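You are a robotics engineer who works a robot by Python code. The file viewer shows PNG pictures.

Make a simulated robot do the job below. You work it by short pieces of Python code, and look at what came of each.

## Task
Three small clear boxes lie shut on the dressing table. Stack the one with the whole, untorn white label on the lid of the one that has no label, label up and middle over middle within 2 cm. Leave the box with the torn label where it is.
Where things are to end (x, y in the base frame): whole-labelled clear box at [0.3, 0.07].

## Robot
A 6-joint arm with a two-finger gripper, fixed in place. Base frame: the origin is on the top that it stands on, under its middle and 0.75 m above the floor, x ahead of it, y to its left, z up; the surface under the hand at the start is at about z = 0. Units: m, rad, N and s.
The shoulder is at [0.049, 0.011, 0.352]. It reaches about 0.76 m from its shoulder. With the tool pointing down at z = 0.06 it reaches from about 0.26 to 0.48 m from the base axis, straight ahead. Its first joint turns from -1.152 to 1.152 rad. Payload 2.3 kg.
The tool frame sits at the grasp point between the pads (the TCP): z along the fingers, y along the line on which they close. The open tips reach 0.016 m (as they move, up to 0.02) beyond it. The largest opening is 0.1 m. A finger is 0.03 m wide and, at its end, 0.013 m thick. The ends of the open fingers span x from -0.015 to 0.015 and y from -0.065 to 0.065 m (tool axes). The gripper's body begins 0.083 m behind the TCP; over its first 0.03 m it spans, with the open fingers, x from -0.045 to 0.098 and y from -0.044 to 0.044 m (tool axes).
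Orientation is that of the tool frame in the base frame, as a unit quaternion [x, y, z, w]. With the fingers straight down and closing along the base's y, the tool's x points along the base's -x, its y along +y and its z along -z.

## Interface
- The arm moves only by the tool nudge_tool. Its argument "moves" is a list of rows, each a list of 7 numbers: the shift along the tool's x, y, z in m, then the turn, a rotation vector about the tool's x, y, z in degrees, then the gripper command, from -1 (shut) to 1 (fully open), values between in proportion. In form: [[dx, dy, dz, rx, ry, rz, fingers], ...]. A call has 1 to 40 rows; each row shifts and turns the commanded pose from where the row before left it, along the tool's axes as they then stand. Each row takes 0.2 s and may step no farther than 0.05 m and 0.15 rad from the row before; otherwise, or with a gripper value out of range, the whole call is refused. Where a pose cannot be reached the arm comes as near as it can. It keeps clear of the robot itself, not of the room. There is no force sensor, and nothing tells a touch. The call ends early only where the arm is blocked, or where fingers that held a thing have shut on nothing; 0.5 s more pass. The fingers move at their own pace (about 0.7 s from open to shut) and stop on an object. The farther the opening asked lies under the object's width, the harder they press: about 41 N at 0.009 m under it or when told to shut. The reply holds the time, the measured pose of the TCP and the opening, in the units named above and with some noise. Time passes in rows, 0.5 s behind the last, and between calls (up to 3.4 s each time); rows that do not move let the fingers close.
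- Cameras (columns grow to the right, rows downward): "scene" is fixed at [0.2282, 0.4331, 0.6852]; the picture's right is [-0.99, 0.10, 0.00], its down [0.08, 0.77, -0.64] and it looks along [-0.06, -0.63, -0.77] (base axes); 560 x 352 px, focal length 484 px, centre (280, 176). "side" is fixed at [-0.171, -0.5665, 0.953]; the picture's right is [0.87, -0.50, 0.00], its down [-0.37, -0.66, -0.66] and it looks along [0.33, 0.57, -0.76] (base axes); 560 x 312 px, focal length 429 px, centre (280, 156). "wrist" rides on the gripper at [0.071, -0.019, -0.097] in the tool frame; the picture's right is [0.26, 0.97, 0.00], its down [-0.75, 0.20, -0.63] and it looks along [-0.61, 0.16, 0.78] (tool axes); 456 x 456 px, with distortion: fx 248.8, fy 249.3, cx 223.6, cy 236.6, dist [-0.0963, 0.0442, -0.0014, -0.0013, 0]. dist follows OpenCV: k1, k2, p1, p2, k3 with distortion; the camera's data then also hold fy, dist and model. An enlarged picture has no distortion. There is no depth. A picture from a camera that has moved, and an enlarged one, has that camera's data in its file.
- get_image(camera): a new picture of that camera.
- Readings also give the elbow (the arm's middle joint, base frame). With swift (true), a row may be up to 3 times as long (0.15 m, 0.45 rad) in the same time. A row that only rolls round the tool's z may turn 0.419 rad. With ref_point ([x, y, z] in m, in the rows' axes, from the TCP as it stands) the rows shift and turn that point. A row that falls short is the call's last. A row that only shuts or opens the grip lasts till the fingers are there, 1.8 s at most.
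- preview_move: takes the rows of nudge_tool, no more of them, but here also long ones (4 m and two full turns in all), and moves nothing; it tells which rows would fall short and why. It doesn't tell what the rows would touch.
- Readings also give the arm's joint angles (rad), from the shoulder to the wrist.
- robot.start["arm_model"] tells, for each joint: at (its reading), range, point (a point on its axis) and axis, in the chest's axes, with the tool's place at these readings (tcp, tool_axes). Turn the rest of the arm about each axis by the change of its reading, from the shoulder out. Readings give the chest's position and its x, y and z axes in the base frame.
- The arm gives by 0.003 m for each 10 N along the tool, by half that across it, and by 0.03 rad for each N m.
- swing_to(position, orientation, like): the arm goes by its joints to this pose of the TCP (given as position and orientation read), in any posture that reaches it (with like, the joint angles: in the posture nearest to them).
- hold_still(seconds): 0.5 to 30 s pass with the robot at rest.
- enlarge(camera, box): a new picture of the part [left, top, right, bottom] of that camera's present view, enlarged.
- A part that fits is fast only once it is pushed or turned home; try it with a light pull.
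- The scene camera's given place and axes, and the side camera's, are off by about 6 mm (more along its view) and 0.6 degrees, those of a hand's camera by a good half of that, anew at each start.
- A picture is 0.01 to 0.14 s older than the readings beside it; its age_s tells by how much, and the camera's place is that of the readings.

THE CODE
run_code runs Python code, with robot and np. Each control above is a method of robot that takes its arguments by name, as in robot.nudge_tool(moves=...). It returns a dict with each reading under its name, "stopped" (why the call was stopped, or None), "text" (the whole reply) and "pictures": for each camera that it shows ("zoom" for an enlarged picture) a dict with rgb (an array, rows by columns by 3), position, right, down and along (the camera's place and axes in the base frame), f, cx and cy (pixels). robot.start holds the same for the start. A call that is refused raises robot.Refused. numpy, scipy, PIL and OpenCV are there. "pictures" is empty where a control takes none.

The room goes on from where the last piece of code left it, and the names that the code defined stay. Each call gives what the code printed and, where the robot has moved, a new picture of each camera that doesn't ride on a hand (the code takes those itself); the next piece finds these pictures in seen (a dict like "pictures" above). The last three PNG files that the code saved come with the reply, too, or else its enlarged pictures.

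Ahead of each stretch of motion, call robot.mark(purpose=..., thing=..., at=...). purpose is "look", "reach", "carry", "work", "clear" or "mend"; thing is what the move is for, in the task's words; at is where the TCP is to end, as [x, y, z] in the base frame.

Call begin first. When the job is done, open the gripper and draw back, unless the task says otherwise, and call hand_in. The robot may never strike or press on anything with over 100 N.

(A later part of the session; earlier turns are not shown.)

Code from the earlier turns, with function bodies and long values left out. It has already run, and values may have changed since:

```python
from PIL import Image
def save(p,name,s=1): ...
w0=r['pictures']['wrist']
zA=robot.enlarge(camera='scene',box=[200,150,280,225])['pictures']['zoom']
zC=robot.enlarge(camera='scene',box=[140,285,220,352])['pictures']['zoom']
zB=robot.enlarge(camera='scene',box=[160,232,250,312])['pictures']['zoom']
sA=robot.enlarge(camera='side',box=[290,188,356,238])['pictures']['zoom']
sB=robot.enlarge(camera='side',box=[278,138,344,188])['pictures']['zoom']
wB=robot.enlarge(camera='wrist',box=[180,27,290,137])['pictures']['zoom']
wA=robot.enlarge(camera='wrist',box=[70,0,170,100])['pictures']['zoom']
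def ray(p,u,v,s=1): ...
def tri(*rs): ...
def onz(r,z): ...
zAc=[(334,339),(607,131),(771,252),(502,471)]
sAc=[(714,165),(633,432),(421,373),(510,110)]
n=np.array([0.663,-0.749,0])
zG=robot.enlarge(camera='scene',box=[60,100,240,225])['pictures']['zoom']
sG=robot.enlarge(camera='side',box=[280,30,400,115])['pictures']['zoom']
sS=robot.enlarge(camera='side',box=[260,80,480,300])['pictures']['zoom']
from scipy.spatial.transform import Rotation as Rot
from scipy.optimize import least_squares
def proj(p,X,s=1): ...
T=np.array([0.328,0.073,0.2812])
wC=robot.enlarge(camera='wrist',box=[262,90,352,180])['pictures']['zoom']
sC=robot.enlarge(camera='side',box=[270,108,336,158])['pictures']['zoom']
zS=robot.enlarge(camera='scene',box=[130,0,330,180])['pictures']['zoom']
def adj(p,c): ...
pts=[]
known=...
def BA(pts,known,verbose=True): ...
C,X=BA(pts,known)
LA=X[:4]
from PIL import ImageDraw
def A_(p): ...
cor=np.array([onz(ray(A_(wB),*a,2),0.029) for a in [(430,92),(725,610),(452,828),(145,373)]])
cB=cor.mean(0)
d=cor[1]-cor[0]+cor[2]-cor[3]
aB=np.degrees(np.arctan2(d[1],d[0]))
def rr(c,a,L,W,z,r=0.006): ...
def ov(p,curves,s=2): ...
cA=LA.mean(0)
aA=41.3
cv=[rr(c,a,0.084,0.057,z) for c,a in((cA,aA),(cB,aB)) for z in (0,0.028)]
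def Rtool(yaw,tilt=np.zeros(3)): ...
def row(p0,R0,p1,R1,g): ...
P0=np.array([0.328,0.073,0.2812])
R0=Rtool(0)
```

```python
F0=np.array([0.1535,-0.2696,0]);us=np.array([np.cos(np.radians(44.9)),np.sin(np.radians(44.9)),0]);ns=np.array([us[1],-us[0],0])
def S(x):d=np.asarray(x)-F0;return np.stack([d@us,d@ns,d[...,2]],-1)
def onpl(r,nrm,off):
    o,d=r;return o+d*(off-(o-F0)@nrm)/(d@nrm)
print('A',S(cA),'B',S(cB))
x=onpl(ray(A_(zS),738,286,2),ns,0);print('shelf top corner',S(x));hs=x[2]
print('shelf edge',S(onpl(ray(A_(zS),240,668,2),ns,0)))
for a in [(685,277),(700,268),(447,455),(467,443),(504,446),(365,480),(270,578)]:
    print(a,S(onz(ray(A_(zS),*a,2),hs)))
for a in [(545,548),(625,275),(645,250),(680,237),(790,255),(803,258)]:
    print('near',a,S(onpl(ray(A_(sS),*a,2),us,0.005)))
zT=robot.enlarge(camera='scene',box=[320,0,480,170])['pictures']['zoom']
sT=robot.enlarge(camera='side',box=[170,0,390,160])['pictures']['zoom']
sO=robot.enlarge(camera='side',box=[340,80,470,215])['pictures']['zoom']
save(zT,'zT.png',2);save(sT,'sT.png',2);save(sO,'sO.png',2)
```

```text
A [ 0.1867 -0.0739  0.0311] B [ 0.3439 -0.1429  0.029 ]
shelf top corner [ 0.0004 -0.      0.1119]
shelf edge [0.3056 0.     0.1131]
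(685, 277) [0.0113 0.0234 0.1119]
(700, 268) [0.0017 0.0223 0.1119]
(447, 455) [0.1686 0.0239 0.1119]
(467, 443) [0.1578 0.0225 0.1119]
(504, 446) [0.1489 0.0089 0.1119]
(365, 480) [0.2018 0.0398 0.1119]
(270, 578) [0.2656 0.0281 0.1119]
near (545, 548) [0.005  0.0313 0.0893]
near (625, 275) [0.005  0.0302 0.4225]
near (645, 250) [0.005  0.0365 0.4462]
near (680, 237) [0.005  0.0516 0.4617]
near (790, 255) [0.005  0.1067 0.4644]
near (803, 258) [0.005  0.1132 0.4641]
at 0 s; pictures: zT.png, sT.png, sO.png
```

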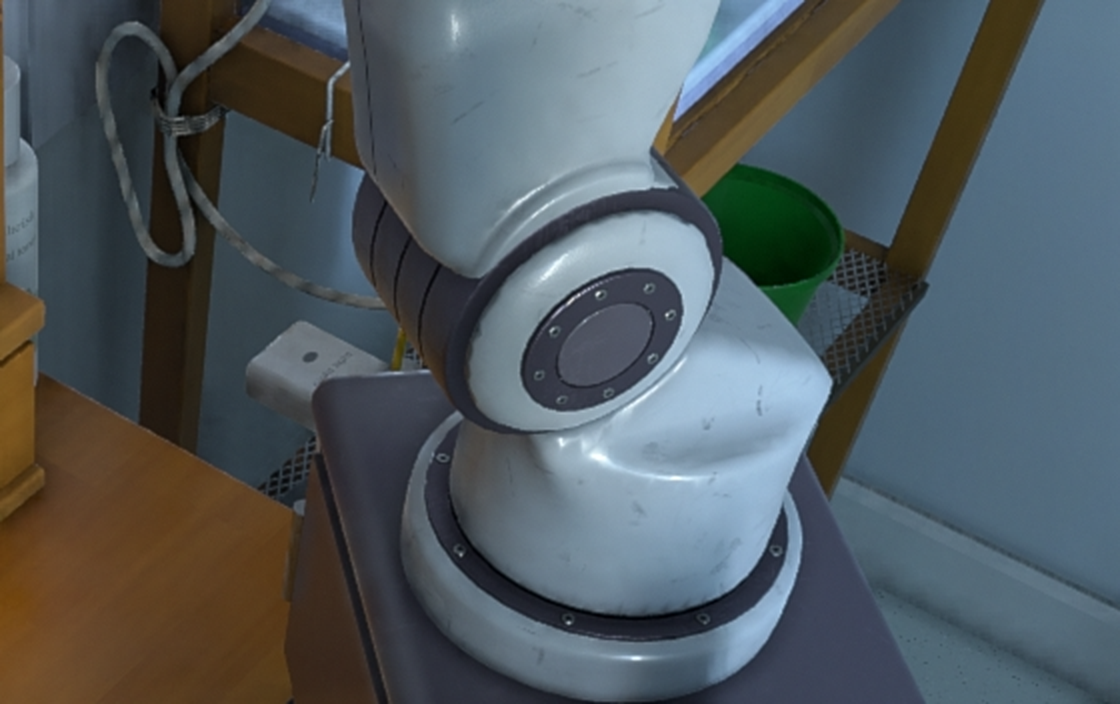

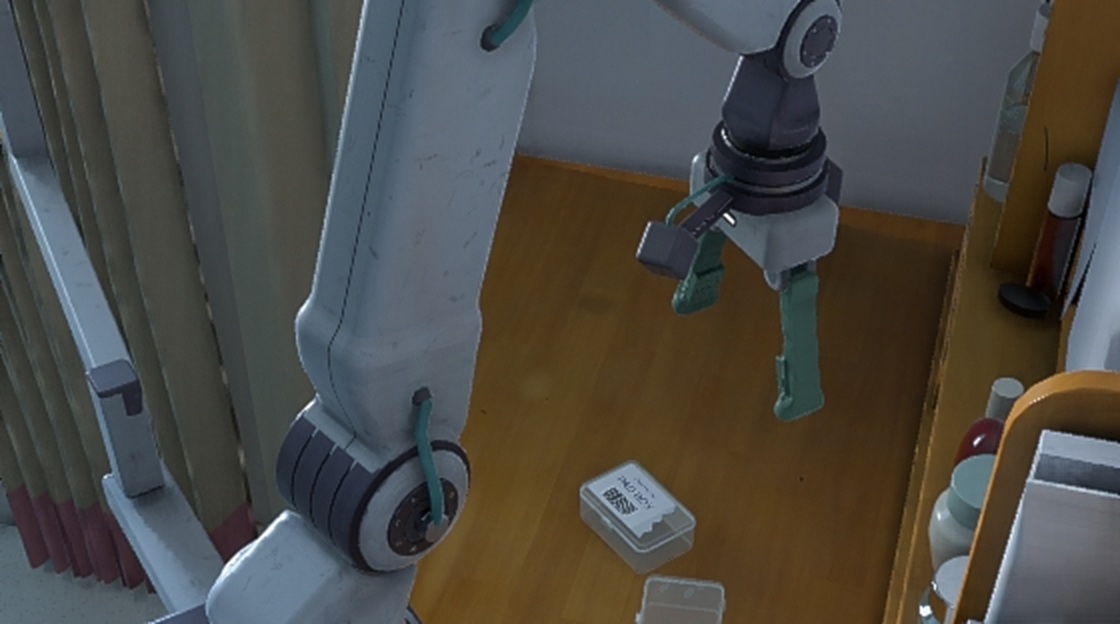

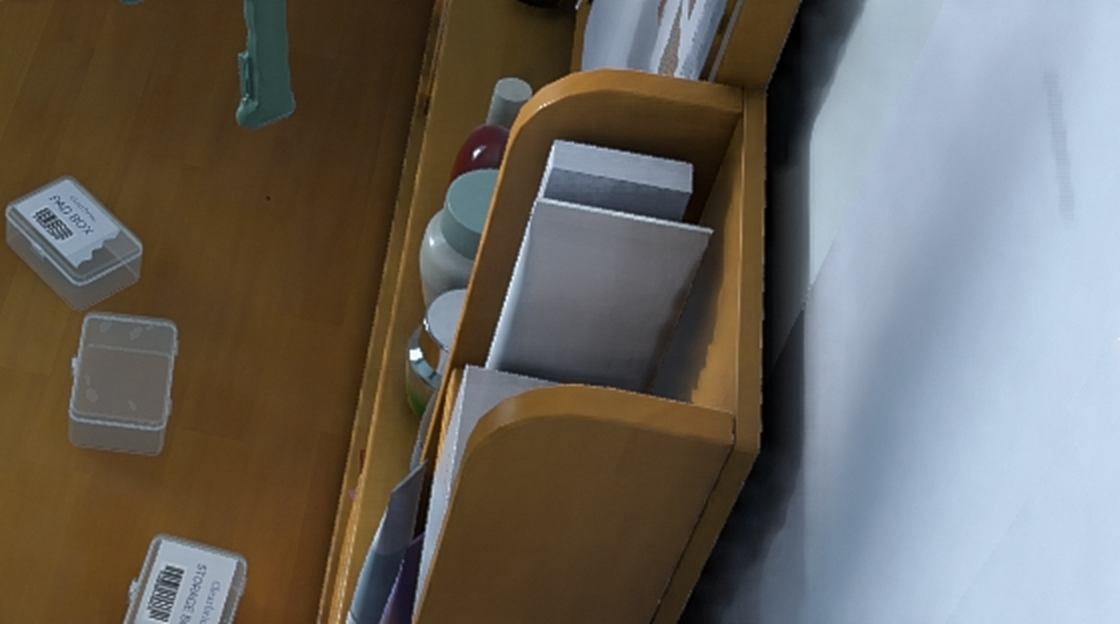

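```python
from scipy.spatial.transform import Slerp
def Rg(yaw,tilt=14):
    return Rot.from_euler('z',yaw,degrees=True)*Rot.from_euler('y',tilt,degrees=True)*Rot.from_quat([0,1,0,0])
RA=Rg(aA);print(RA.as_matrix())
uA=np.array([np.cos(np.radians(aA)),np.sin(np.radians(aA)),0])
pG=np.r_[cA[:2],0.026]+0.0015*uA
pPre=pG-0.065*RA.apply([0,0,1])
def bez(P,t):
    P=[np.array(p,float) for p in P]
    while len(P)>1:P=[a+(b-a)*t for a,b in zip(P[:-1],P[1:])]
    return P[0]
def sm(t):t=np.clip(t,0,1);return t*t*(3-2*t)
def path(P,Ra,Rb,ga,gb,N):
    sl=Slerp([0,1],Rot.concatenate([Ra,Rb]))
    return [(bez(P,sm(i/N)),sl(sm(i/N)),ga+(gb-ga)*min(1,2*i/N)) for i in range(1,N+1)]
def rows(p,R,W):
    out=[]
    for q,Q,g in W:out.append(row(p,R,q,Q,g));p,R=q,Q
    return out
M=robot.start['arm_model'];ch=np.array([0,0,0.3512])
def fk(q):
    R=Rot.identity();t=np.zeros(3);P=[]
    for i in range(7):
        a=np.array(M['axis'][i]);p=np.array(M['point'][i]);P.append(R.apply(p)+t+ch)
        r=Rot.from_rotvec(a*(q[i]-M['at'][i]));t=R.apply(p-r.apply(p))+t;R=R*r
    return R.apply(M['tcp'])+t+ch,R*Rot.from_matrix(np.array(M['tool_axes']).T),np.array(P)
def ik(p,R,q0):
    return least_squares(lambda q:np.r_[fk(q)[0]-p,0.2*(fk(q)[1].inv()*R).as_rotvec(),q[2]],q0).x
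P0=np.array([0.328,0.0732,0.281])
W1=path([P0,pPre-0.07*RA.apply([0,0,1])-0.01*ns,pPre],R0,RA,1,0.6,11)
q=np.array(M['at'])
for p,R,g in W1+[(pG,RA,0.6)]:
    q=ik(p,R,q);P=fk(q)[2];print(q.round(2),'tcp',S(p).round(3),'elb',S(P[3]).round(3),'wr',S(P[5]).round(3))
print(robot.preview_move(moves=rows(P0,R0,W1+[(pG,RA,0.6)]))['text'])
```

```text
[[-0.7289 -0.66   -0.1817]
 [-0.6404  0.7513 -0.1597]
 [ 0.2419  0.     -0.9703]]
[-0.2   0.21  0.    2.12 -0.    0.82  0.19] tcp [ 0.359 -0.118  0.275] elb [ 0.197 -0.224  0.636] wr [ 0.36  -0.117  0.488]
[-0.17  0.22 -0.    2.18 -0.01  0.76  0.11] tcp [ 0.341 -0.113  0.26 ] elb [ 0.197 -0.217  0.635] wr [ 0.346 -0.111  0.473]
[-0.11  0.25  0.    2.26 -0.02  0.67 -0.  ] tcp [ 0.317 -0.107  0.238] elb [ 0.199 -0.206  0.632] wr [ 0.326 -0.103  0.45 ]
[-0.04  0.31 -0.    2.34 -0.06  0.56 -0.12] tcp [ 0.29  -0.1    0.212] elb [ 0.204 -0.187  0.626] wr [ 0.305 -0.095  0.424]
[ 0.02  0.39 -0.    2.4  -0.13  0.44 -0.21] tcp [ 0.264 -0.092  0.184] elb [ 0.212 -0.164  0.616] wr [ 0.286 -0.086  0.396]
[ 0.07  0.49  0.    2.43 -0.25  0.34 -0.24] tcp [ 0.242 -0.086  0.158] elb [ 0.221 -0.138  0.601] wr [ 0.272 -0.079  0.369]
[ 0.11  0.59  0.    2.45 -0.46  0.26 -0.16] tcp [ 0.226 -0.081  0.135] elb [ 0.23  -0.115  0.584] wr [ 0.262 -0.075  0.345]
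[ 0.13  0.68 -0.    2.45 -0.72  0.22 -0.  ] tcp [ 0.214 -0.077  0.116] elb [ 0.238 -0.096  0.567] wr [ 0.257 -0.072  0.324]
[ 0.14  0.74 -0.    2.44 -0.95  0.2   0.16] tcp [ 0.208 -0.075  0.101] elb [ 0.244 -0.084  0.553] wr [ 0.255 -0.07   0.309]
[ 0.14  0.78  0.    2.43 -1.1   0.2   0.26] tcp [ 0.205 -0.073  0.092] elb [ 0.249 -0.078  0.543] wr [ 0.255 -0.07   0.299]
[ 0.14  0.8   0.    2.42 -1.15  0.2   0.29] tcp [ 0.204 -0.073  0.089] elb [ 0.251 -0.075  0.54 ] wr [ 0.255 -0.07   0.296]
[ 0.18  1.06 -0.    2.37 -2.18  0.23  1.3 ] tcp [ 0.188 -0.074  0.026] elb [ 0.265 -0.034  0.473] wr [ 0.24  -0.071  0.233]
every row is in reach
at 0 s; pictures: scene, side
```

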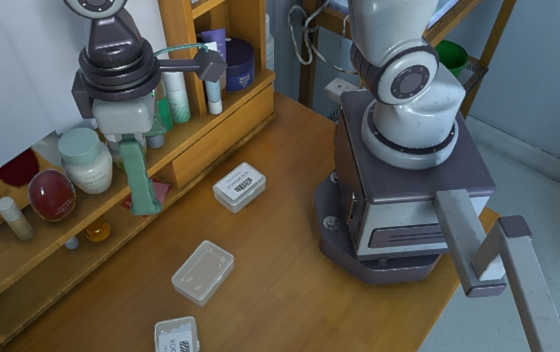

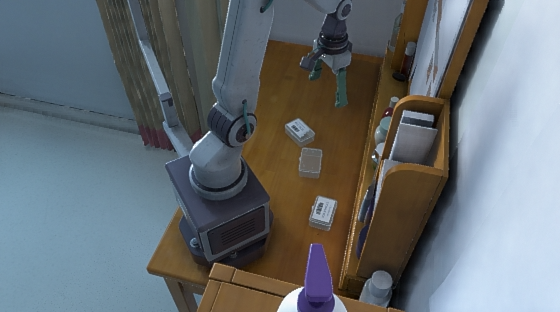

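```python
for tilt in (18,):
    RA=Rg(aA,tilt);RB=Rg(aB,tilt)
    pG=np.r_[cA[:2],0.026]+0.0015*uA
    pPre=pG-0.06*RA.apply([0,0,1])
    W1=path([P0,pPre-0.07*RA.apply([0,0,1])-0.01*ns,pPre],R0,RA,1,0.6,12)
    W2=path([pPre,pG],RA,RA,.6,.6,6)
    pP=np.r_[cB[:2],0.058]
    W3=path([pG,pG+[0,0,0.08],pP+[-0.01,-0.03,0.05],pP+[0,0,0.015]],RA,RB,0,0,12)
    W4=path([pP+[0,0,0.015],pP],RB,RB,0,0,3)
    q=np.array(M['at'])
    for p,R,g in W1+W2+W3+W4:
        q=ik(p,R,q);P=fk(q)[2];print(q.round(2),'tcp',S(p).round(3),'elb',S(P[3]).round(3),'wr',S(P[5]).round(3))
    print(robot.preview_move(moves=rows(P0,R0,W1+W2+W3+W4))['text'])
```

```text
[-0.21  0.21  0.    2.11 -0.    0.82  0.19] tcp [ 0.36  -0.118  0.276] elb [ 0.198 -0.224  0.636] wr [ 0.361 -0.118  0.489]
[-0.18  0.23  0.    2.16 -0.01  0.77  0.13] tcp [ 0.346 -0.114  0.262] elb [ 0.199 -0.218  0.635] wr [ 0.351 -0.112  0.475]
[-0.13  0.26  0.    2.23 -0.02  0.7   0.03] tcp [ 0.326 -0.108  0.242] elb [ 0.202 -0.207  0.632] wr [ 0.335 -0.105  0.454]
[-0.08  0.31  0.    2.29 -0.05  0.61 -0.07] tcp [ 0.302 -0.102  0.217] elb [ 0.208 -0.191  0.626] wr [ 0.319 -0.096  0.43 ]
[-0.02  0.39  0.    2.35 -0.11  0.51 -0.15] tcp [ 0.279 -0.095  0.191] elb [ 0.217 -0.17   0.616] wr [ 0.303 -0.088  0.403]
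[ 0.03  0.48 -0.    2.38 -0.21  0.42 -0.19] tcp [ 0.257 -0.089  0.166] elb [ 0.227 -0.147  0.603] wr [ 0.29  -0.081  0.376]
[ 0.06  0.57 -0.    2.4  -0.36  0.35 -0.16] tcp [ 0.239 -0.083  0.142] elb [ 0.236 -0.125  0.586] wr [ 0.281 -0.075  0.351]
[ 0.08  0.66  0.    2.4  -0.54  0.3  -0.08] tcp [ 0.226 -0.079  0.122] elb [ 0.245 -0.106  0.569] wr [ 0.275 -0.071  0.329]
[ 0.1   0.74  0.    2.39 -0.72  0.28  0.02] tcp [ 0.216 -0.076  0.105] elb [ 0.253 -0.092  0.554] wr [ 0.272 -0.069  0.311]
[ 0.1   0.79  0.    2.38 -0.87  0.27  0.11] tcp [ 0.211 -0.074  0.093] elb [ 0.26  -0.083  0.541] wr [ 0.272 -0.069  0.297]
[ 0.1   0.83  0.    2.37 -0.95  0.27  0.15] tcp [ 0.208 -0.073  0.086] elb [ 0.264 -0.078  0.533] wr [ 0.272 -0.069  0.289]
[ 0.1   0.84 -0.    2.36 -0.98  0.27  0.17] tcp [ 0.207 -0.073  0.083] elb [ 0.266 -0.077  0.53 ] wr [ 0.272 -0.069  0.286]
[ 0.1   0.86  0.    2.36 -1.03  0.27  0.22] tcp [ 0.205 -0.073  0.079] elb [ 0.267 -0.074  0.526] wr [ 0.271 -0.069  0.281]
[ 0.11  0.9  -0.    2.36 -1.18  0.25  0.36] tcp [ 0.202 -0.073  0.068] elb [ 0.269 -0.067  0.515] wr [ 0.268 -0.069  0.271]
[ 0.12  0.96  0.    2.35 -1.37  0.24  0.55] tcp [ 0.197 -0.073  0.055] elb [ 0.272 -0.058  0.501] wr [ 0.263 -0.069  0.257]
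[ 0.13  1.01  0.    2.34 -1.57  0.23  0.75] tcp [ 0.193 -0.074  0.041] elb [ 0.274 -0.049  0.486] wr [ 0.259 -0.069  0.243]
[ 0.14  1.06 -0.    2.33 -1.71  0.24  0.88] tcp [ 0.19  -0.074  0.03 ] elb [ 0.275 -0.043  0.475] wr [ 0.255 -0.07   0.233]
[ 0.14  1.07 -0.    2.32 -1.77  0.24  0.93] tcp [ 0.188 -0.074  0.026] elb [ 0.276 -0.041  0.47 ] wr [ 0.254 -0.07   0.229]
[ 0.14  1.05  0.    2.33 -1.73  0.24  0.9 ] tcp [ 0.188 -0.074  0.031] elb [ 0.275 -0.043  0.475] wr [ 0.254 -0.07   0.233]
[ 0.13  1.01  0.    2.36 -1.63  0.24  0.79] tcp [ 0.19  -0.075  0.043] elb [ 0.273 -0.049  0.488] wr [ 0.256 -0.071  0.245]
[ 0.11  0.94 -0.    2.38 -1.45  0.24  0.61] tcp [ 0.197 -0.078  0.058] elb [ 0.274 -0.061  0.504] wr [ 0.262 -0.075  0.261]
[ 0.06  0.88 -0.    2.39 -1.2   0.25  0.39] tcp [ 0.21  -0.083  0.073] elb [ 0.279 -0.079  0.52 ] wr [ 0.276 -0.082  0.276]
[-0.02  0.83  0.    2.37 -0.93  0.27  0.16] tcp [ 0.23  -0.092  0.085] elb [ 0.288 -0.1    0.532] wr [ 0.296 -0.092  0.288]
[-0.1   0.81  0.    2.34 -0.71  0.31 -0.  ] tcp [ 0.255 -0.103  0.093] elb [ 0.301 -0.122  0.538] wr [ 0.321 -0.105  0.295]
[-0.19  0.81 -0.    2.28 -0.56  0.36 -0.1 ] tcp [ 0.282 -0.115  0.095] elb [ 0.315 -0.141  0.538] wr [ 0.348 -0.118  0.297]
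[-0.26  0.82  0.    2.22 -0.47  0.4  -0.14] tcp [ 0.306 -0.125  0.092] elb [ 0.328 -0.155  0.534] wr [ 0.371 -0.13   0.295]
[-0.31  0.85 -0.    2.16 -0.42  0.42 -0.16] tcp [ 0.324 -0.134  0.087] elb [ 0.34  -0.166  0.527] wr [ 0.39  -0.14   0.289]
[-0.34  0.88 -0.    2.12 -0.4   0.44 -0.17] tcp [ 0.336 -0.139  0.08 ] elb [ 0.348 -0.172  0.52 ] wr [ 0.401 -0.146  0.283]
[-0.35  0.9   0.    2.1  -0.39  0.44 -0.17] tcp [ 0.342 -0.142  0.075] elb [ 0.354 -0.174  0.515] wr [ 0.407 -0.15   0.278]
[-0.36  0.91 -0.    2.09 -0.39  0.44 -0.17] tcp [ 0.344 -0.143  0.073] elb [ 0.355 -0.175  0.513] wr [ 0.409 -0.151  0.276]
[-0.36  0.92 -0.    2.09 -0.4   0.43 -0.16] tcp [ 0.344 -0.143  0.069] elb [ 0.357 -0.174  0.509] wr [ 0.409 -0.151  0.272]
[-0.36  0.95  0.    2.08 -0.41  0.41 -0.15] tcp [ 0.344 -0.143  0.062] elb [ 0.361 -0.173  0.503] wr [ 0.409 -0.151  0.264]
[-0.36  0.96  0.    2.08 -0.42  0.41 -0.14] tcp [ 0.344 -0.143  0.058] elb [ 0.363 -0.172  0.5  ] wr [ 0.409 -0.151  0.261]
every row is in reach
at 0 s; pictures: scene, side
```

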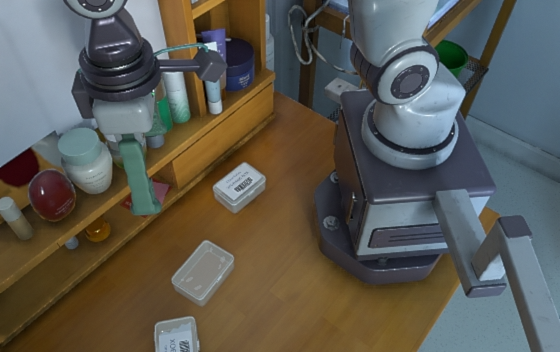

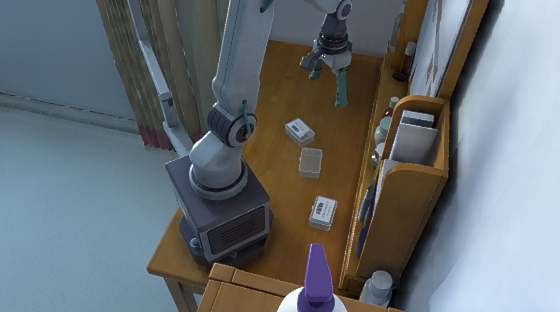

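```python
cmd=[P0.copy(),R0]
def go(W):
    r=robot.nudge_tool(moves=rows(cmd[0],cmd[1],W))
    cmd[0],cmd[1]=np.array(W[-1][0]),W[-1][1]
    print(r['text'],'\nstopped',r['stopped'],'err',np.array(r['position'])-cmd[0],np.degrees((Rot.from_quat(r['orientation'])*cmd[1].inv()).as_rotvec()))
    return r
robot.mark(purpose='reach',thing='whole-labelled clear box',at=pG.tolist())
r1=go(W1)
w1=robot.get_image(camera='wrist')['pictures']['wrist'];w1['cam']=2
ov(w1,[np.vstack([LA,LA[:1]]),rr(cA,aA,.08,.054,0)]).save('w1.png')
print(proj(A_(w1),LA,2))
```

```text
t: 2.7
position: [0.2481, -0.0721, 0.0827]
orientation: [-0.348, 0.925, -0.056, -0.146]
opening: 0.0797
joint angles: [0.096, 0.841, 0.0, 2.363, -0.984, 0.274, 0.176]
elbow: [0.2863, -0.0292, 0.532]
joints allow a turn about the tool's z of: [2.793, -3.142]
chest position: [0.0007, -0.0003, 0.3512]
chest axes: [[1.0, 0.0, 0.0], [0.0, 1.0, 0.0], [0.0, 0.0, 1.0]] 
stopped None err [-0.0005  0.0001 -0.0004] [-0.0732 -0.0887 -0.0478]
[[375.5492 432.9104]
 [420.9865 223.7145]
 [553.2967 261.463 ]
 [495.3492 458.0802]]
at 3 s; pictures: scene, side, w1.png
```

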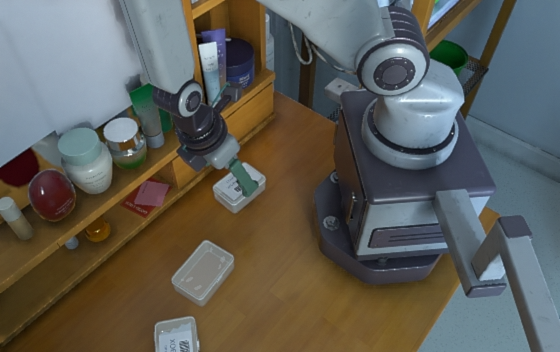

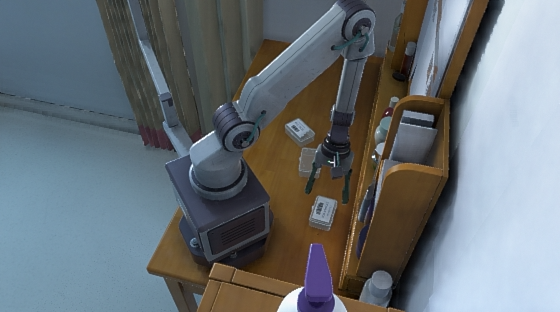

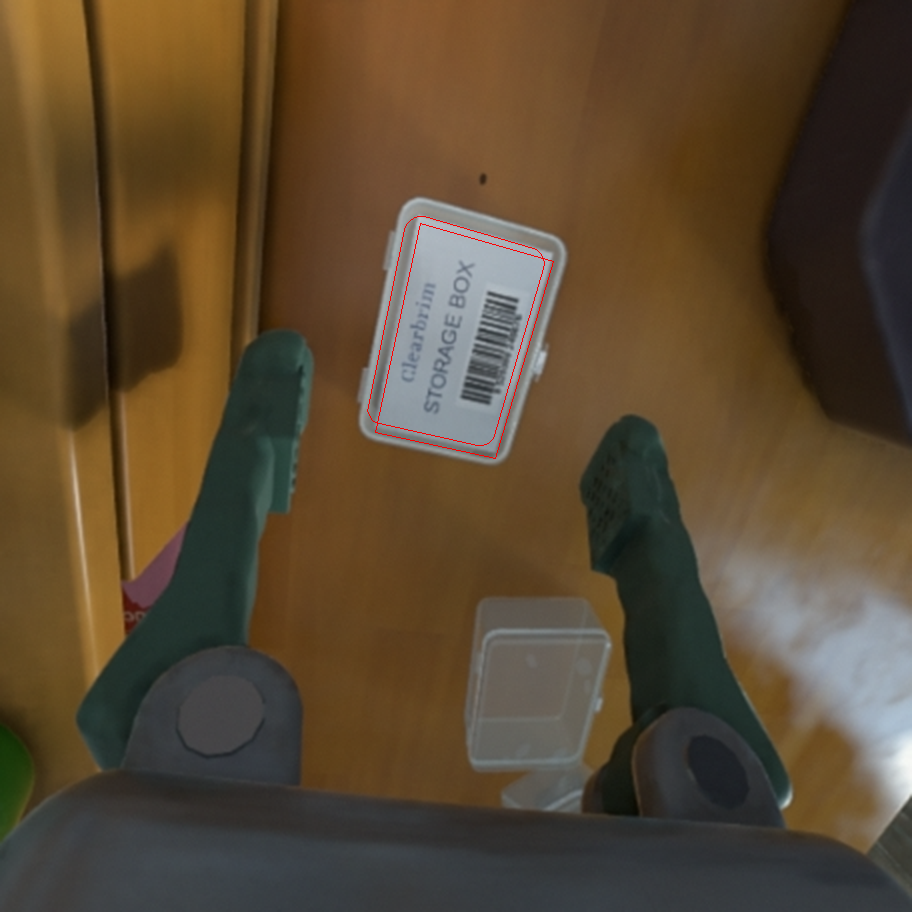

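```python
wA1=robot.enlarge(camera='wrist',box=[150,80,310,240])['pictures']['zoom'];wA1['cam']=2
wB1=robot.enlarge(camera='wrist',box=[220,290,320,390])['pictures']['zoom'];wB1['cam']=2
save(wA1,'wA1.png',2);save(wB1,'wB1.png',2)
print(proj(A_(wA1),LA,2));print(proj(A_(wB1),X[4:10],2))
```

```text
[[220.8758 781.3158]
 [344.8357 194.7373]
 [715.1047 300.9634]
 [550.0716 850.3728]]
[[406.1682 375.1283]
 [635.9288 405.4672]
 [652.7599 494.382 ]
 [533.3186 797.4315]
 [372.7655 780.5202]
 [296.1668 820.8042]]
at 3 s; pictures: wA1.png, wB1.png
```

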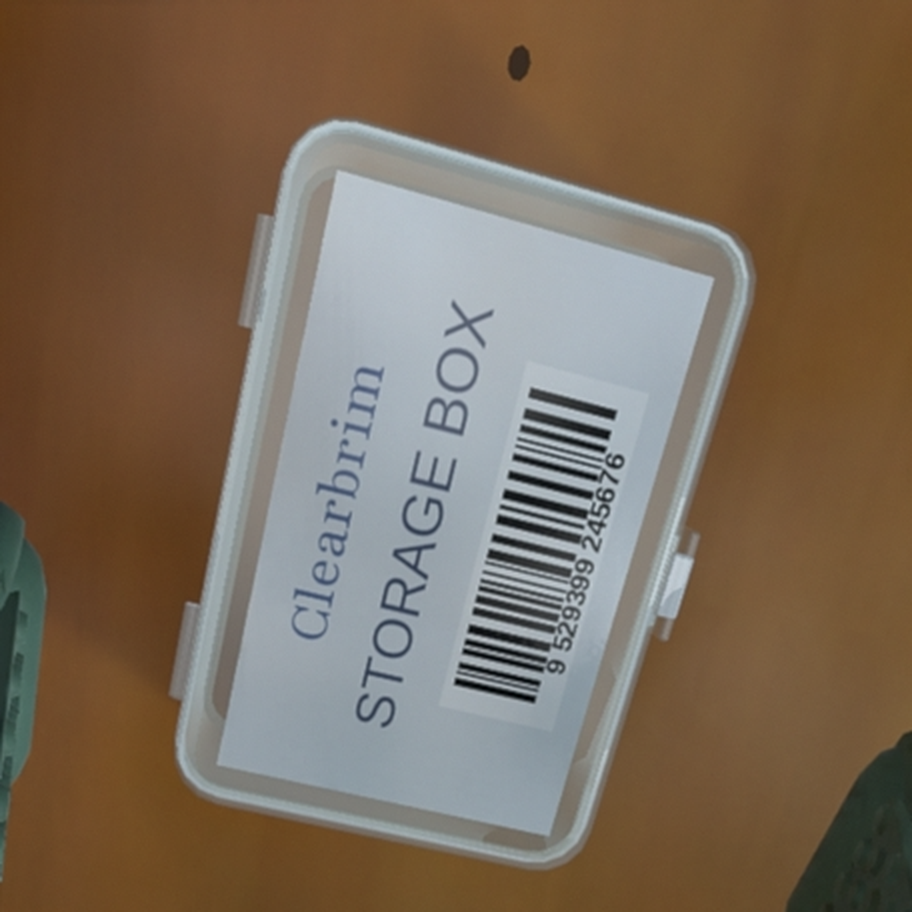

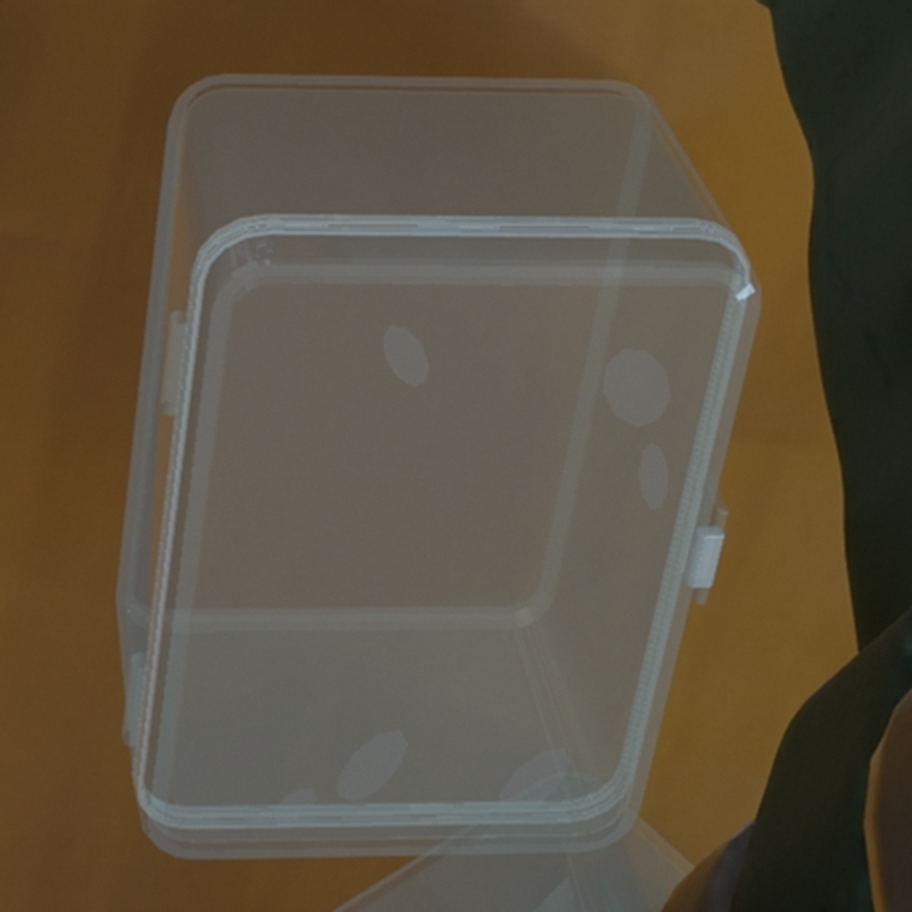

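```python
for i,a in enumerate([(218,764),(338,170),(714,277),(548,836)]):pts[i][0].append((wA1,*a,2))
for i,a in [(4,(405,355)),(5,(636,387)),(6,(653,476)),(8,(373,765))]:pts[i][0].append((wB1,*a,2))
pts.append(([(wA1,518.5,62.5,2),(sA,497,578,2)],'T'))
C,X=BA(pts,known);print(X)
LA=X[:4];cA=LA.mean(0);aA=np.degrees(np.arctan2(*(LA[0]-LA[1]+LA[3]-LA[2])[[1,0]]));HB=X[4:10,2].mean()
cor=np.array([onz(ray(A_(wB),*a,2),HB-0.005) for a in [(430,92),(725,610),(452,828),(145,373)]])
cB=cor.mean(0);d=cor[1]-cor[0]+cor[2]-cor[3];aB=np.degrees(np.arctan2(d[1],d[0]))
print(cA,aA,cB,aB,HB)
```

```text
cost 13.010064602712692 
C [[ 0.0063  0.005  -0.0019 -0.0033  0.0056 -0.0064]
 [-0.0007  0.0022  0.0012  0.0018  0.0022 -0.0016]
 [-0.0038  0.0013 -0.0025  0.0038 -0.0036 -0.0037]] 
H [0.0321 0.0321 0.0309] [0.0007 0.0008 0.0019 0.0008 0.0008 0.0008]
[[ 0.2746 -0.0809  0.032 ]
 [ 0.2229 -0.1268  0.0321]
 [ 0.1937 -0.094   0.0321]
 [ 0.2454 -0.0481  0.0321]
 [ 0.284   0.0439  0.032 ]
 [ 0.2669  0.0626  0.0321]
 [ 0.2713  0.0745  0.032 ]
 [ 0.3038  0.1059  0.0321]
 [ 0.3168  0.0917  0.0321]
 [ 0.3269  0.0915  0.0321]
 [ 0.3519  0.23    0.0309]
 [ 0.3079  0.2256  0.0309]
 [ 0.3142  0.1572  0.0318]
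 [ 0.4795  0.1735 -0.    ]
 [ 0.1939 -0.1265 -0.0001]]
[ 0.2342 -0.0875  0.0321] 41.6110749485299 [0.297  0.0732 0.0271] 51.95846453195324 0.032085321580744904
at 3 s; pictures: none, as the robot has not moved
```

```python
RA=Rg(aA,18);RB=Rg(aB,18)
uA=np.array([np.cos(np.radians(aA)),np.sin(np.radians(aA)),0]);vA=np.array([-uA[1],uA[0],0])
pG=np.r_[cA[:2],0.026]+0.001*uA+0.0007*vA
W2=path([cmd[0],pG],cmd[1],RA,.6,.6,6)+[(pG,RA,0.6),(pG,RA,0.0)]
robot.mark(purpose='reach',thing='whole-labelled clear box',at=pG.tolist())
r2=go(W2)
rr_=robot.get_image(camera='wrist');print(rr_.get('opening'))
w2=rr_['pictures']['wrist'];w2['cam']=2
ov(w2,[np.vstack([LA,LA[:1]])]).save('w2.png')
save(robot.enlarge(camera='side',box=[280,170,370,240])['pictures']['zoom'],'s2.png',2)
save(robot.enlarge(camera='scene',box=[190,140,290,230])['pictures']['zoom'],'z2.png',2)
```

```text
t: 5.0
position: [0.2353, -0.0867, 0.0274]
orientation: [-0.351, 0.923, -0.056, -0.145]
opening: 0.0574
joint angles: [0.148, 1.072, 0.0, 2.327, -1.78, 0.246, 0.935]
elbow: [0.3195, -0.0478, 0.472]
joints allow a turn about the tool's z of: [2.094, -4.014]
chest position: [0.0007, -0.0003, 0.3512]
chest axes: [[1.0, 0.0, 0.0], [0.0, 1.0, 0.0], [0.0, 0.0, 1.0]] 
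stopped None err [ 0.0008 -0.0004  0.0014] [ 0.0047 -0.1422  0.0451]
None
at 5 s; pictures: scene, side, w2.png, s2.png, z2.png
```

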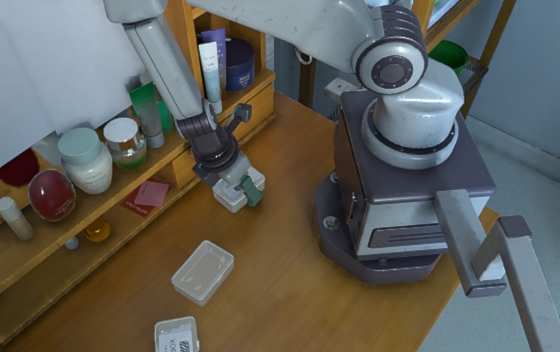

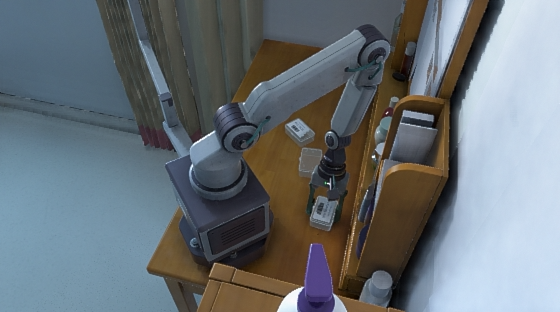

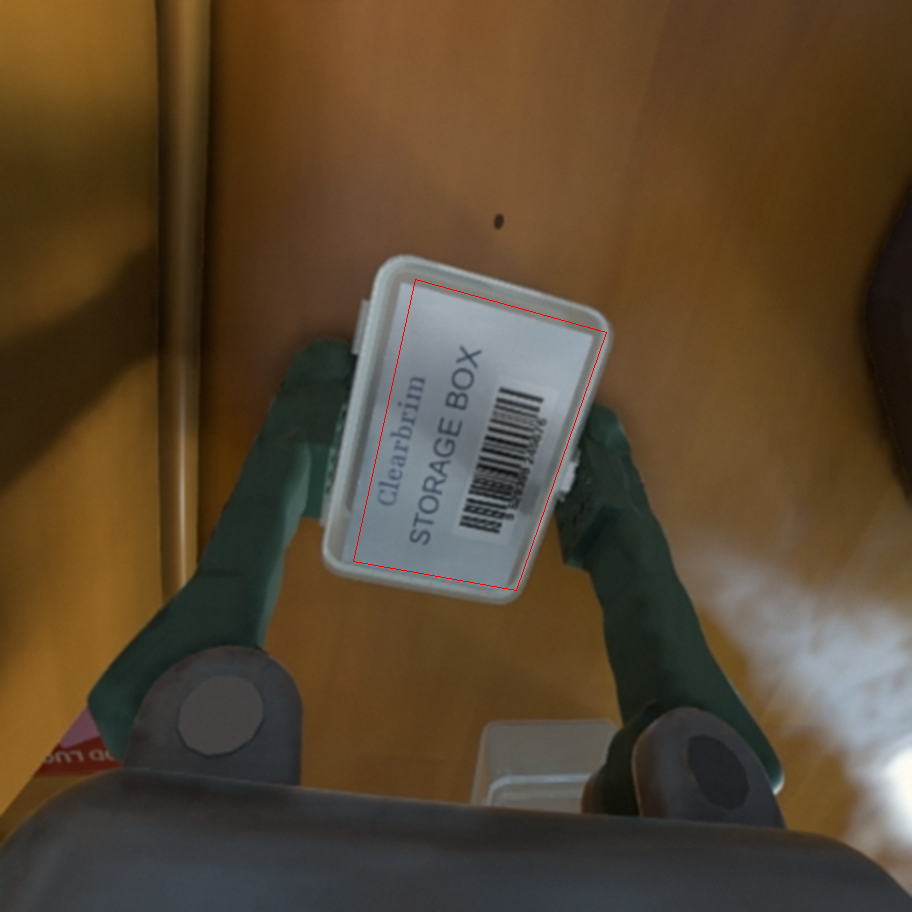

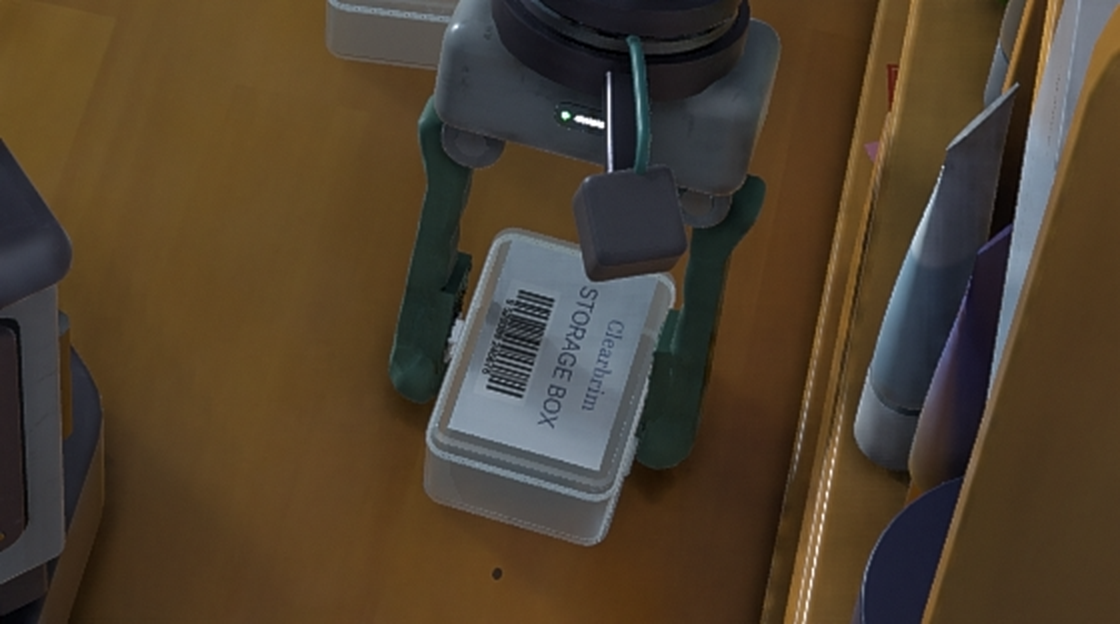

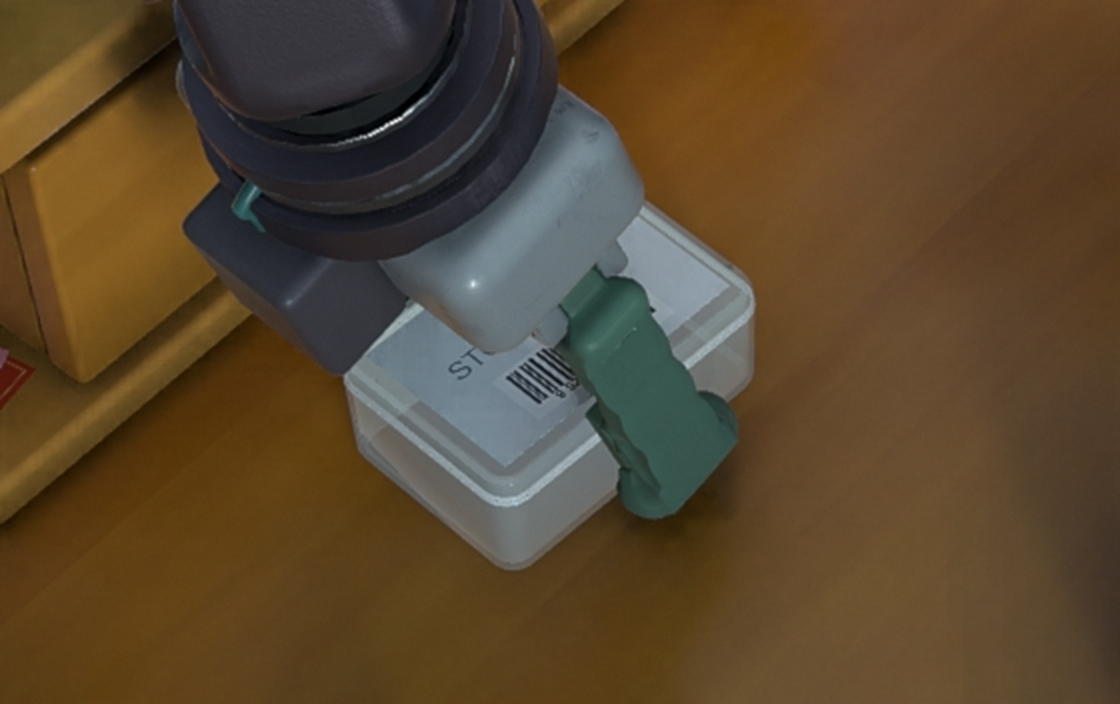

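```python
uB=np.array([np.cos(np.radians(aB)),np.sin(np.radians(aB)),0]);vB=np.array([-uB[1],uB[0],0])
pP=np.r_[cB[:2],0.0268+HB]+0.001*uB+0.002*vB
W3=path([pG,pG+[0.003,0.005,0.075],pP+[-0.008,-0.025,0.045],pP+[0,0,0.012]],RA,RB,0,0,13)
robot.mark(purpose='carry',thing='whole-labelled clear box',at=pP.tolist())
r3=go(W3)
w3=robot.enlarge(camera='wrist',box=[130,105,340,315])['pictures']['zoom'];w3['cam']=2
s3=robot.enlarge(camera='side',box=[270,120,350,186])['pictures']['zoom'];s3['cam']=1
z3=robot.enlarge(camera='scene',box=[150,210,250,312])['pictures']['zoom'];z3['cam']=0
save(w3,'w3.png',2);save(s3,'s3.png',2);save(z3,'z3.png',2)
```

```text
t: 7.9
position: [0.2954, 0.0737, 0.0726]
orientation: [-0.431, 0.888, -0.07, -0.141]
opening: 0.0567
joint angles: [-0.361, 0.913, 0.0, 2.094, -0.393, 0.435, -0.162]
elbow: [0.2831, 0.1082, 0.511]
joints allow a turn about the tool's z of: [3.142, -2.793]
chest position: [0.0007, -0.0003, 0.3512]
chest axes: [[1.0, 0.0, 0.0], [0.0, 1.0, 0.0], [0.0, 0.0, 1.0]] 
stopped None err [-0.0007 -0.0015  0.0017] [-0.1943 -0.05   -0.153 ]
at 8 s; pictures: scene, side, w3.png, s3.png, z3.png
```

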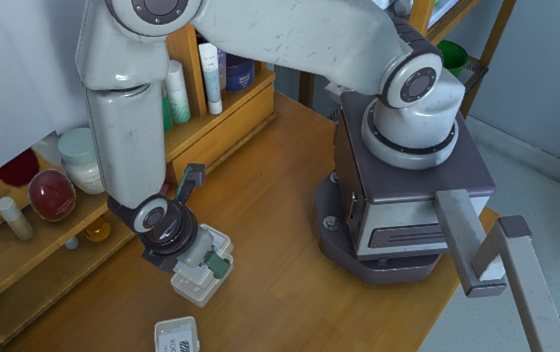

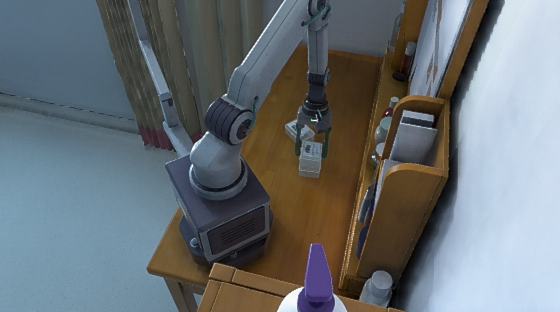

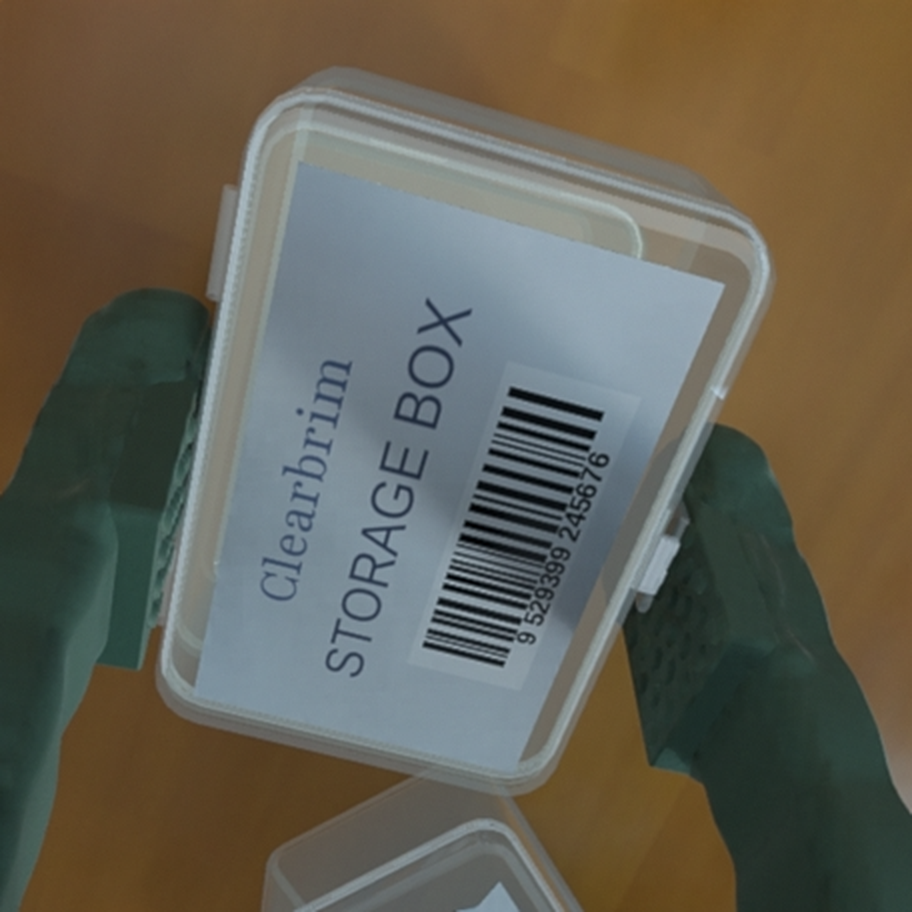

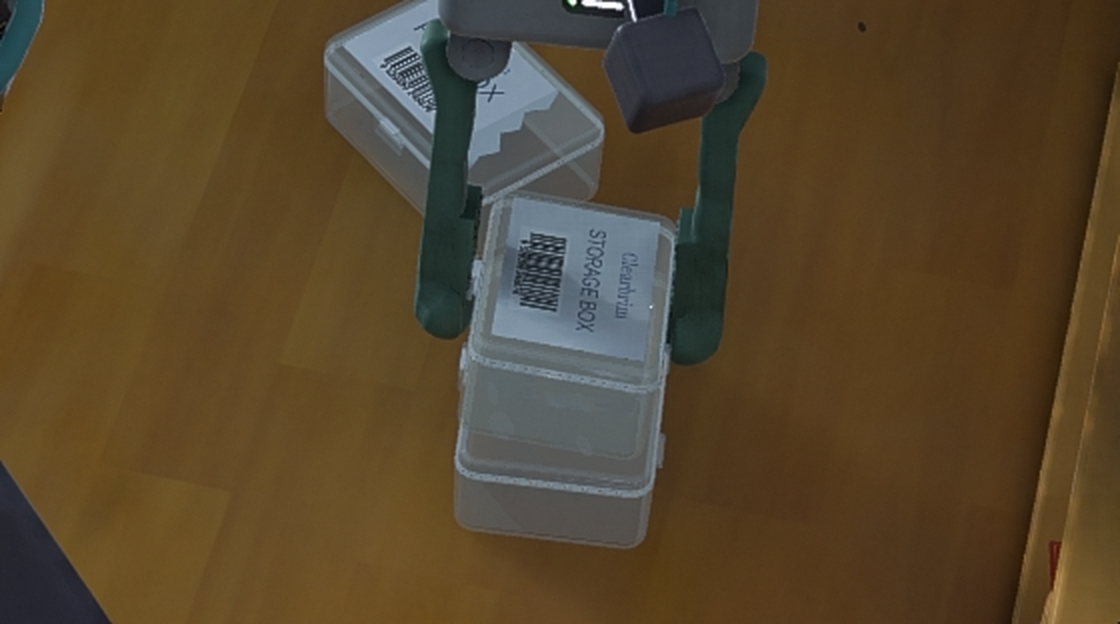

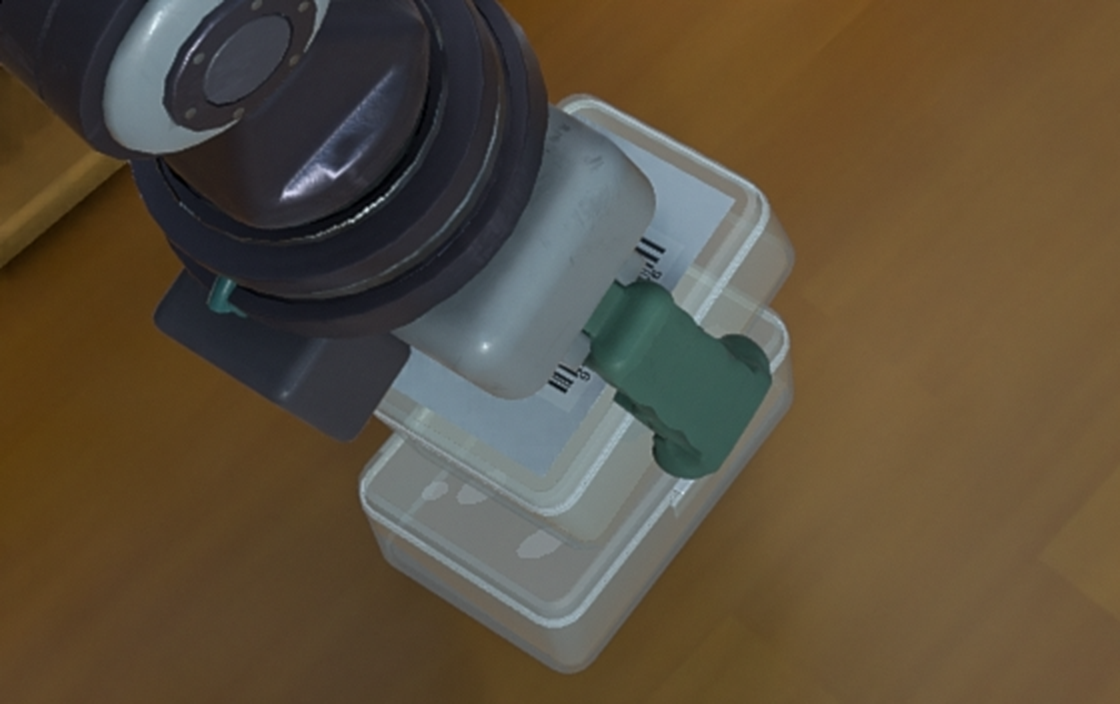

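```python
Lloc=Rot.from_euler('z',-aA,degrees=True).apply(LA-cA)
def fitbox(obs,x0):
    def res(v):
        Xs=Rot.from_euler('ZYX',v[3:],degrees=True).apply(Lloc)+v[:3]
        return np.concatenate([proj(A_(p),Xs[i],2)-[u,w] for p,i,u,w in obs])
    s=least_squares(res,x0,x_scale=[.001]*3+[1]*3);print(s.x,s.fun.round(1));return s.x
ow=[(w3,0,195,697),(w3,1,301,161),(w3,2,725,284),(w3,3,515,770)]
of=[(s3,0,661,222),(s3,1,643,361),(s3,2,491,335),(s3,3,514,197),(z3,2,735,200),(z3,3,543,476)]
fitbox(ow,[.297,.073,.078,52,0,0]);fitbox(of,[.297,.073,.078,52,0,0]);b3=fitbox(ow+of,[.297,.073,.078,52,0,0])
```

```text
[ 0.296   0.071   0.0751 52.1568 12.2674  4.0557] [ 0.4 -0.4 -0.   1.2  0.7 -1.3 -1.3  0.6]
[ 0.2964  0.0714  0.0746 51.8109 11.8484  4.0286] [-0.8 -0.2  0.7  0.2 -0.2  0.1  0.4  0.1  1.1 -1.  -1.   1. ]
[ 0.296   0.0711  0.0748 51.9802 11.9523  3.9474] [-0.4  0.   1.2  2.  -0.6 -0.1 -2.6  1.2 -1.4  0.4  0.8  0.7 -0.3  1.
 -0.4  1.2  2.4 -3.3  1.3 -0.7]
at 8 s; pictures: none, as the robot has not moved
```

```python
w3b=robot.enlarge(camera='wrist',box=[130,105,340,315])['pictures']['zoom'];w3b['cam']=2
Rb=Rot.from_euler('ZYX',b3[3:],degrees=True)
Xs=Rb.apply(Lloc)+b3[:3]
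ov(w3b,[np.vstack([Xs,Xs[:1]])]).save('w3b.png')
print(w3['position'],w3b['position'])
D=Rot.from_euler('z',aB,degrees=True)*Rb.inv()
RP=D*cmd[1]
top=np.r_[cB[:2],HB+0.0321]
pP2=top+D.apply(cmd[0]-b3[:3])
print(pP2,cmd[0])
W4=[]
N=8
for i in range(1,N+1):
    a=sm(i/(N-2));Di=Rot.from_rotvec(D.as_rotvec()*a)
    c=b3[:3]+(top-b3[:3])*a;c[2]=b3[2]+(top[2]-0.0005-b3[2])*sm((i-1)/(N-1))
    W4.append((c+Di.apply(cmd[0]-b3[:3]),Di*cmd[1],0.0))
    low=((Di*Rb).apply(rr([0,0],0,.079,.053,-.0321))+c)[:,2].min()
    q=ik(*W4[-1][:2],np.array(r3['joint angles']) if i==1 else q);print(q.round(2),round(low-HB,4))
print(robot.preview_move(moves=rows(*cmd,W4))['text'])
```

```text
[0.2869 0.033  0.1874] [0.2869 0.033  0.1874]
[0.2977 0.0777 0.0609] [0.2961 0.0752 0.0709]
[-0.36  0.91  0.    2.11 -0.41  0.41 -0.15] 0.0023
[-0.36  0.9   0.    2.14 -0.46  0.35 -0.1 ] 0.0033
[-0.35  0.89 -0.    2.19 -0.56  0.26 -0.  ] 0.0038
[-0.34  0.88  0.    2.23 -0.76  0.19  0.2 ] 0.0038
[-0.34  0.89  0.    2.26 -1.1   0.13  0.53] 0.0032
[-0.34  0.89 -0.    2.27 -1.33  0.12  0.77] 0.0017
[-0.34  0.9   0.    2.27 -1.37  0.12  0.8 ] 0.0001
[-0.34  0.9  -0.    2.27 -1.38  0.12  0.82] -0.0005
every row is in reach
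at 8 s; pictures: scene, side, w3b.png
```

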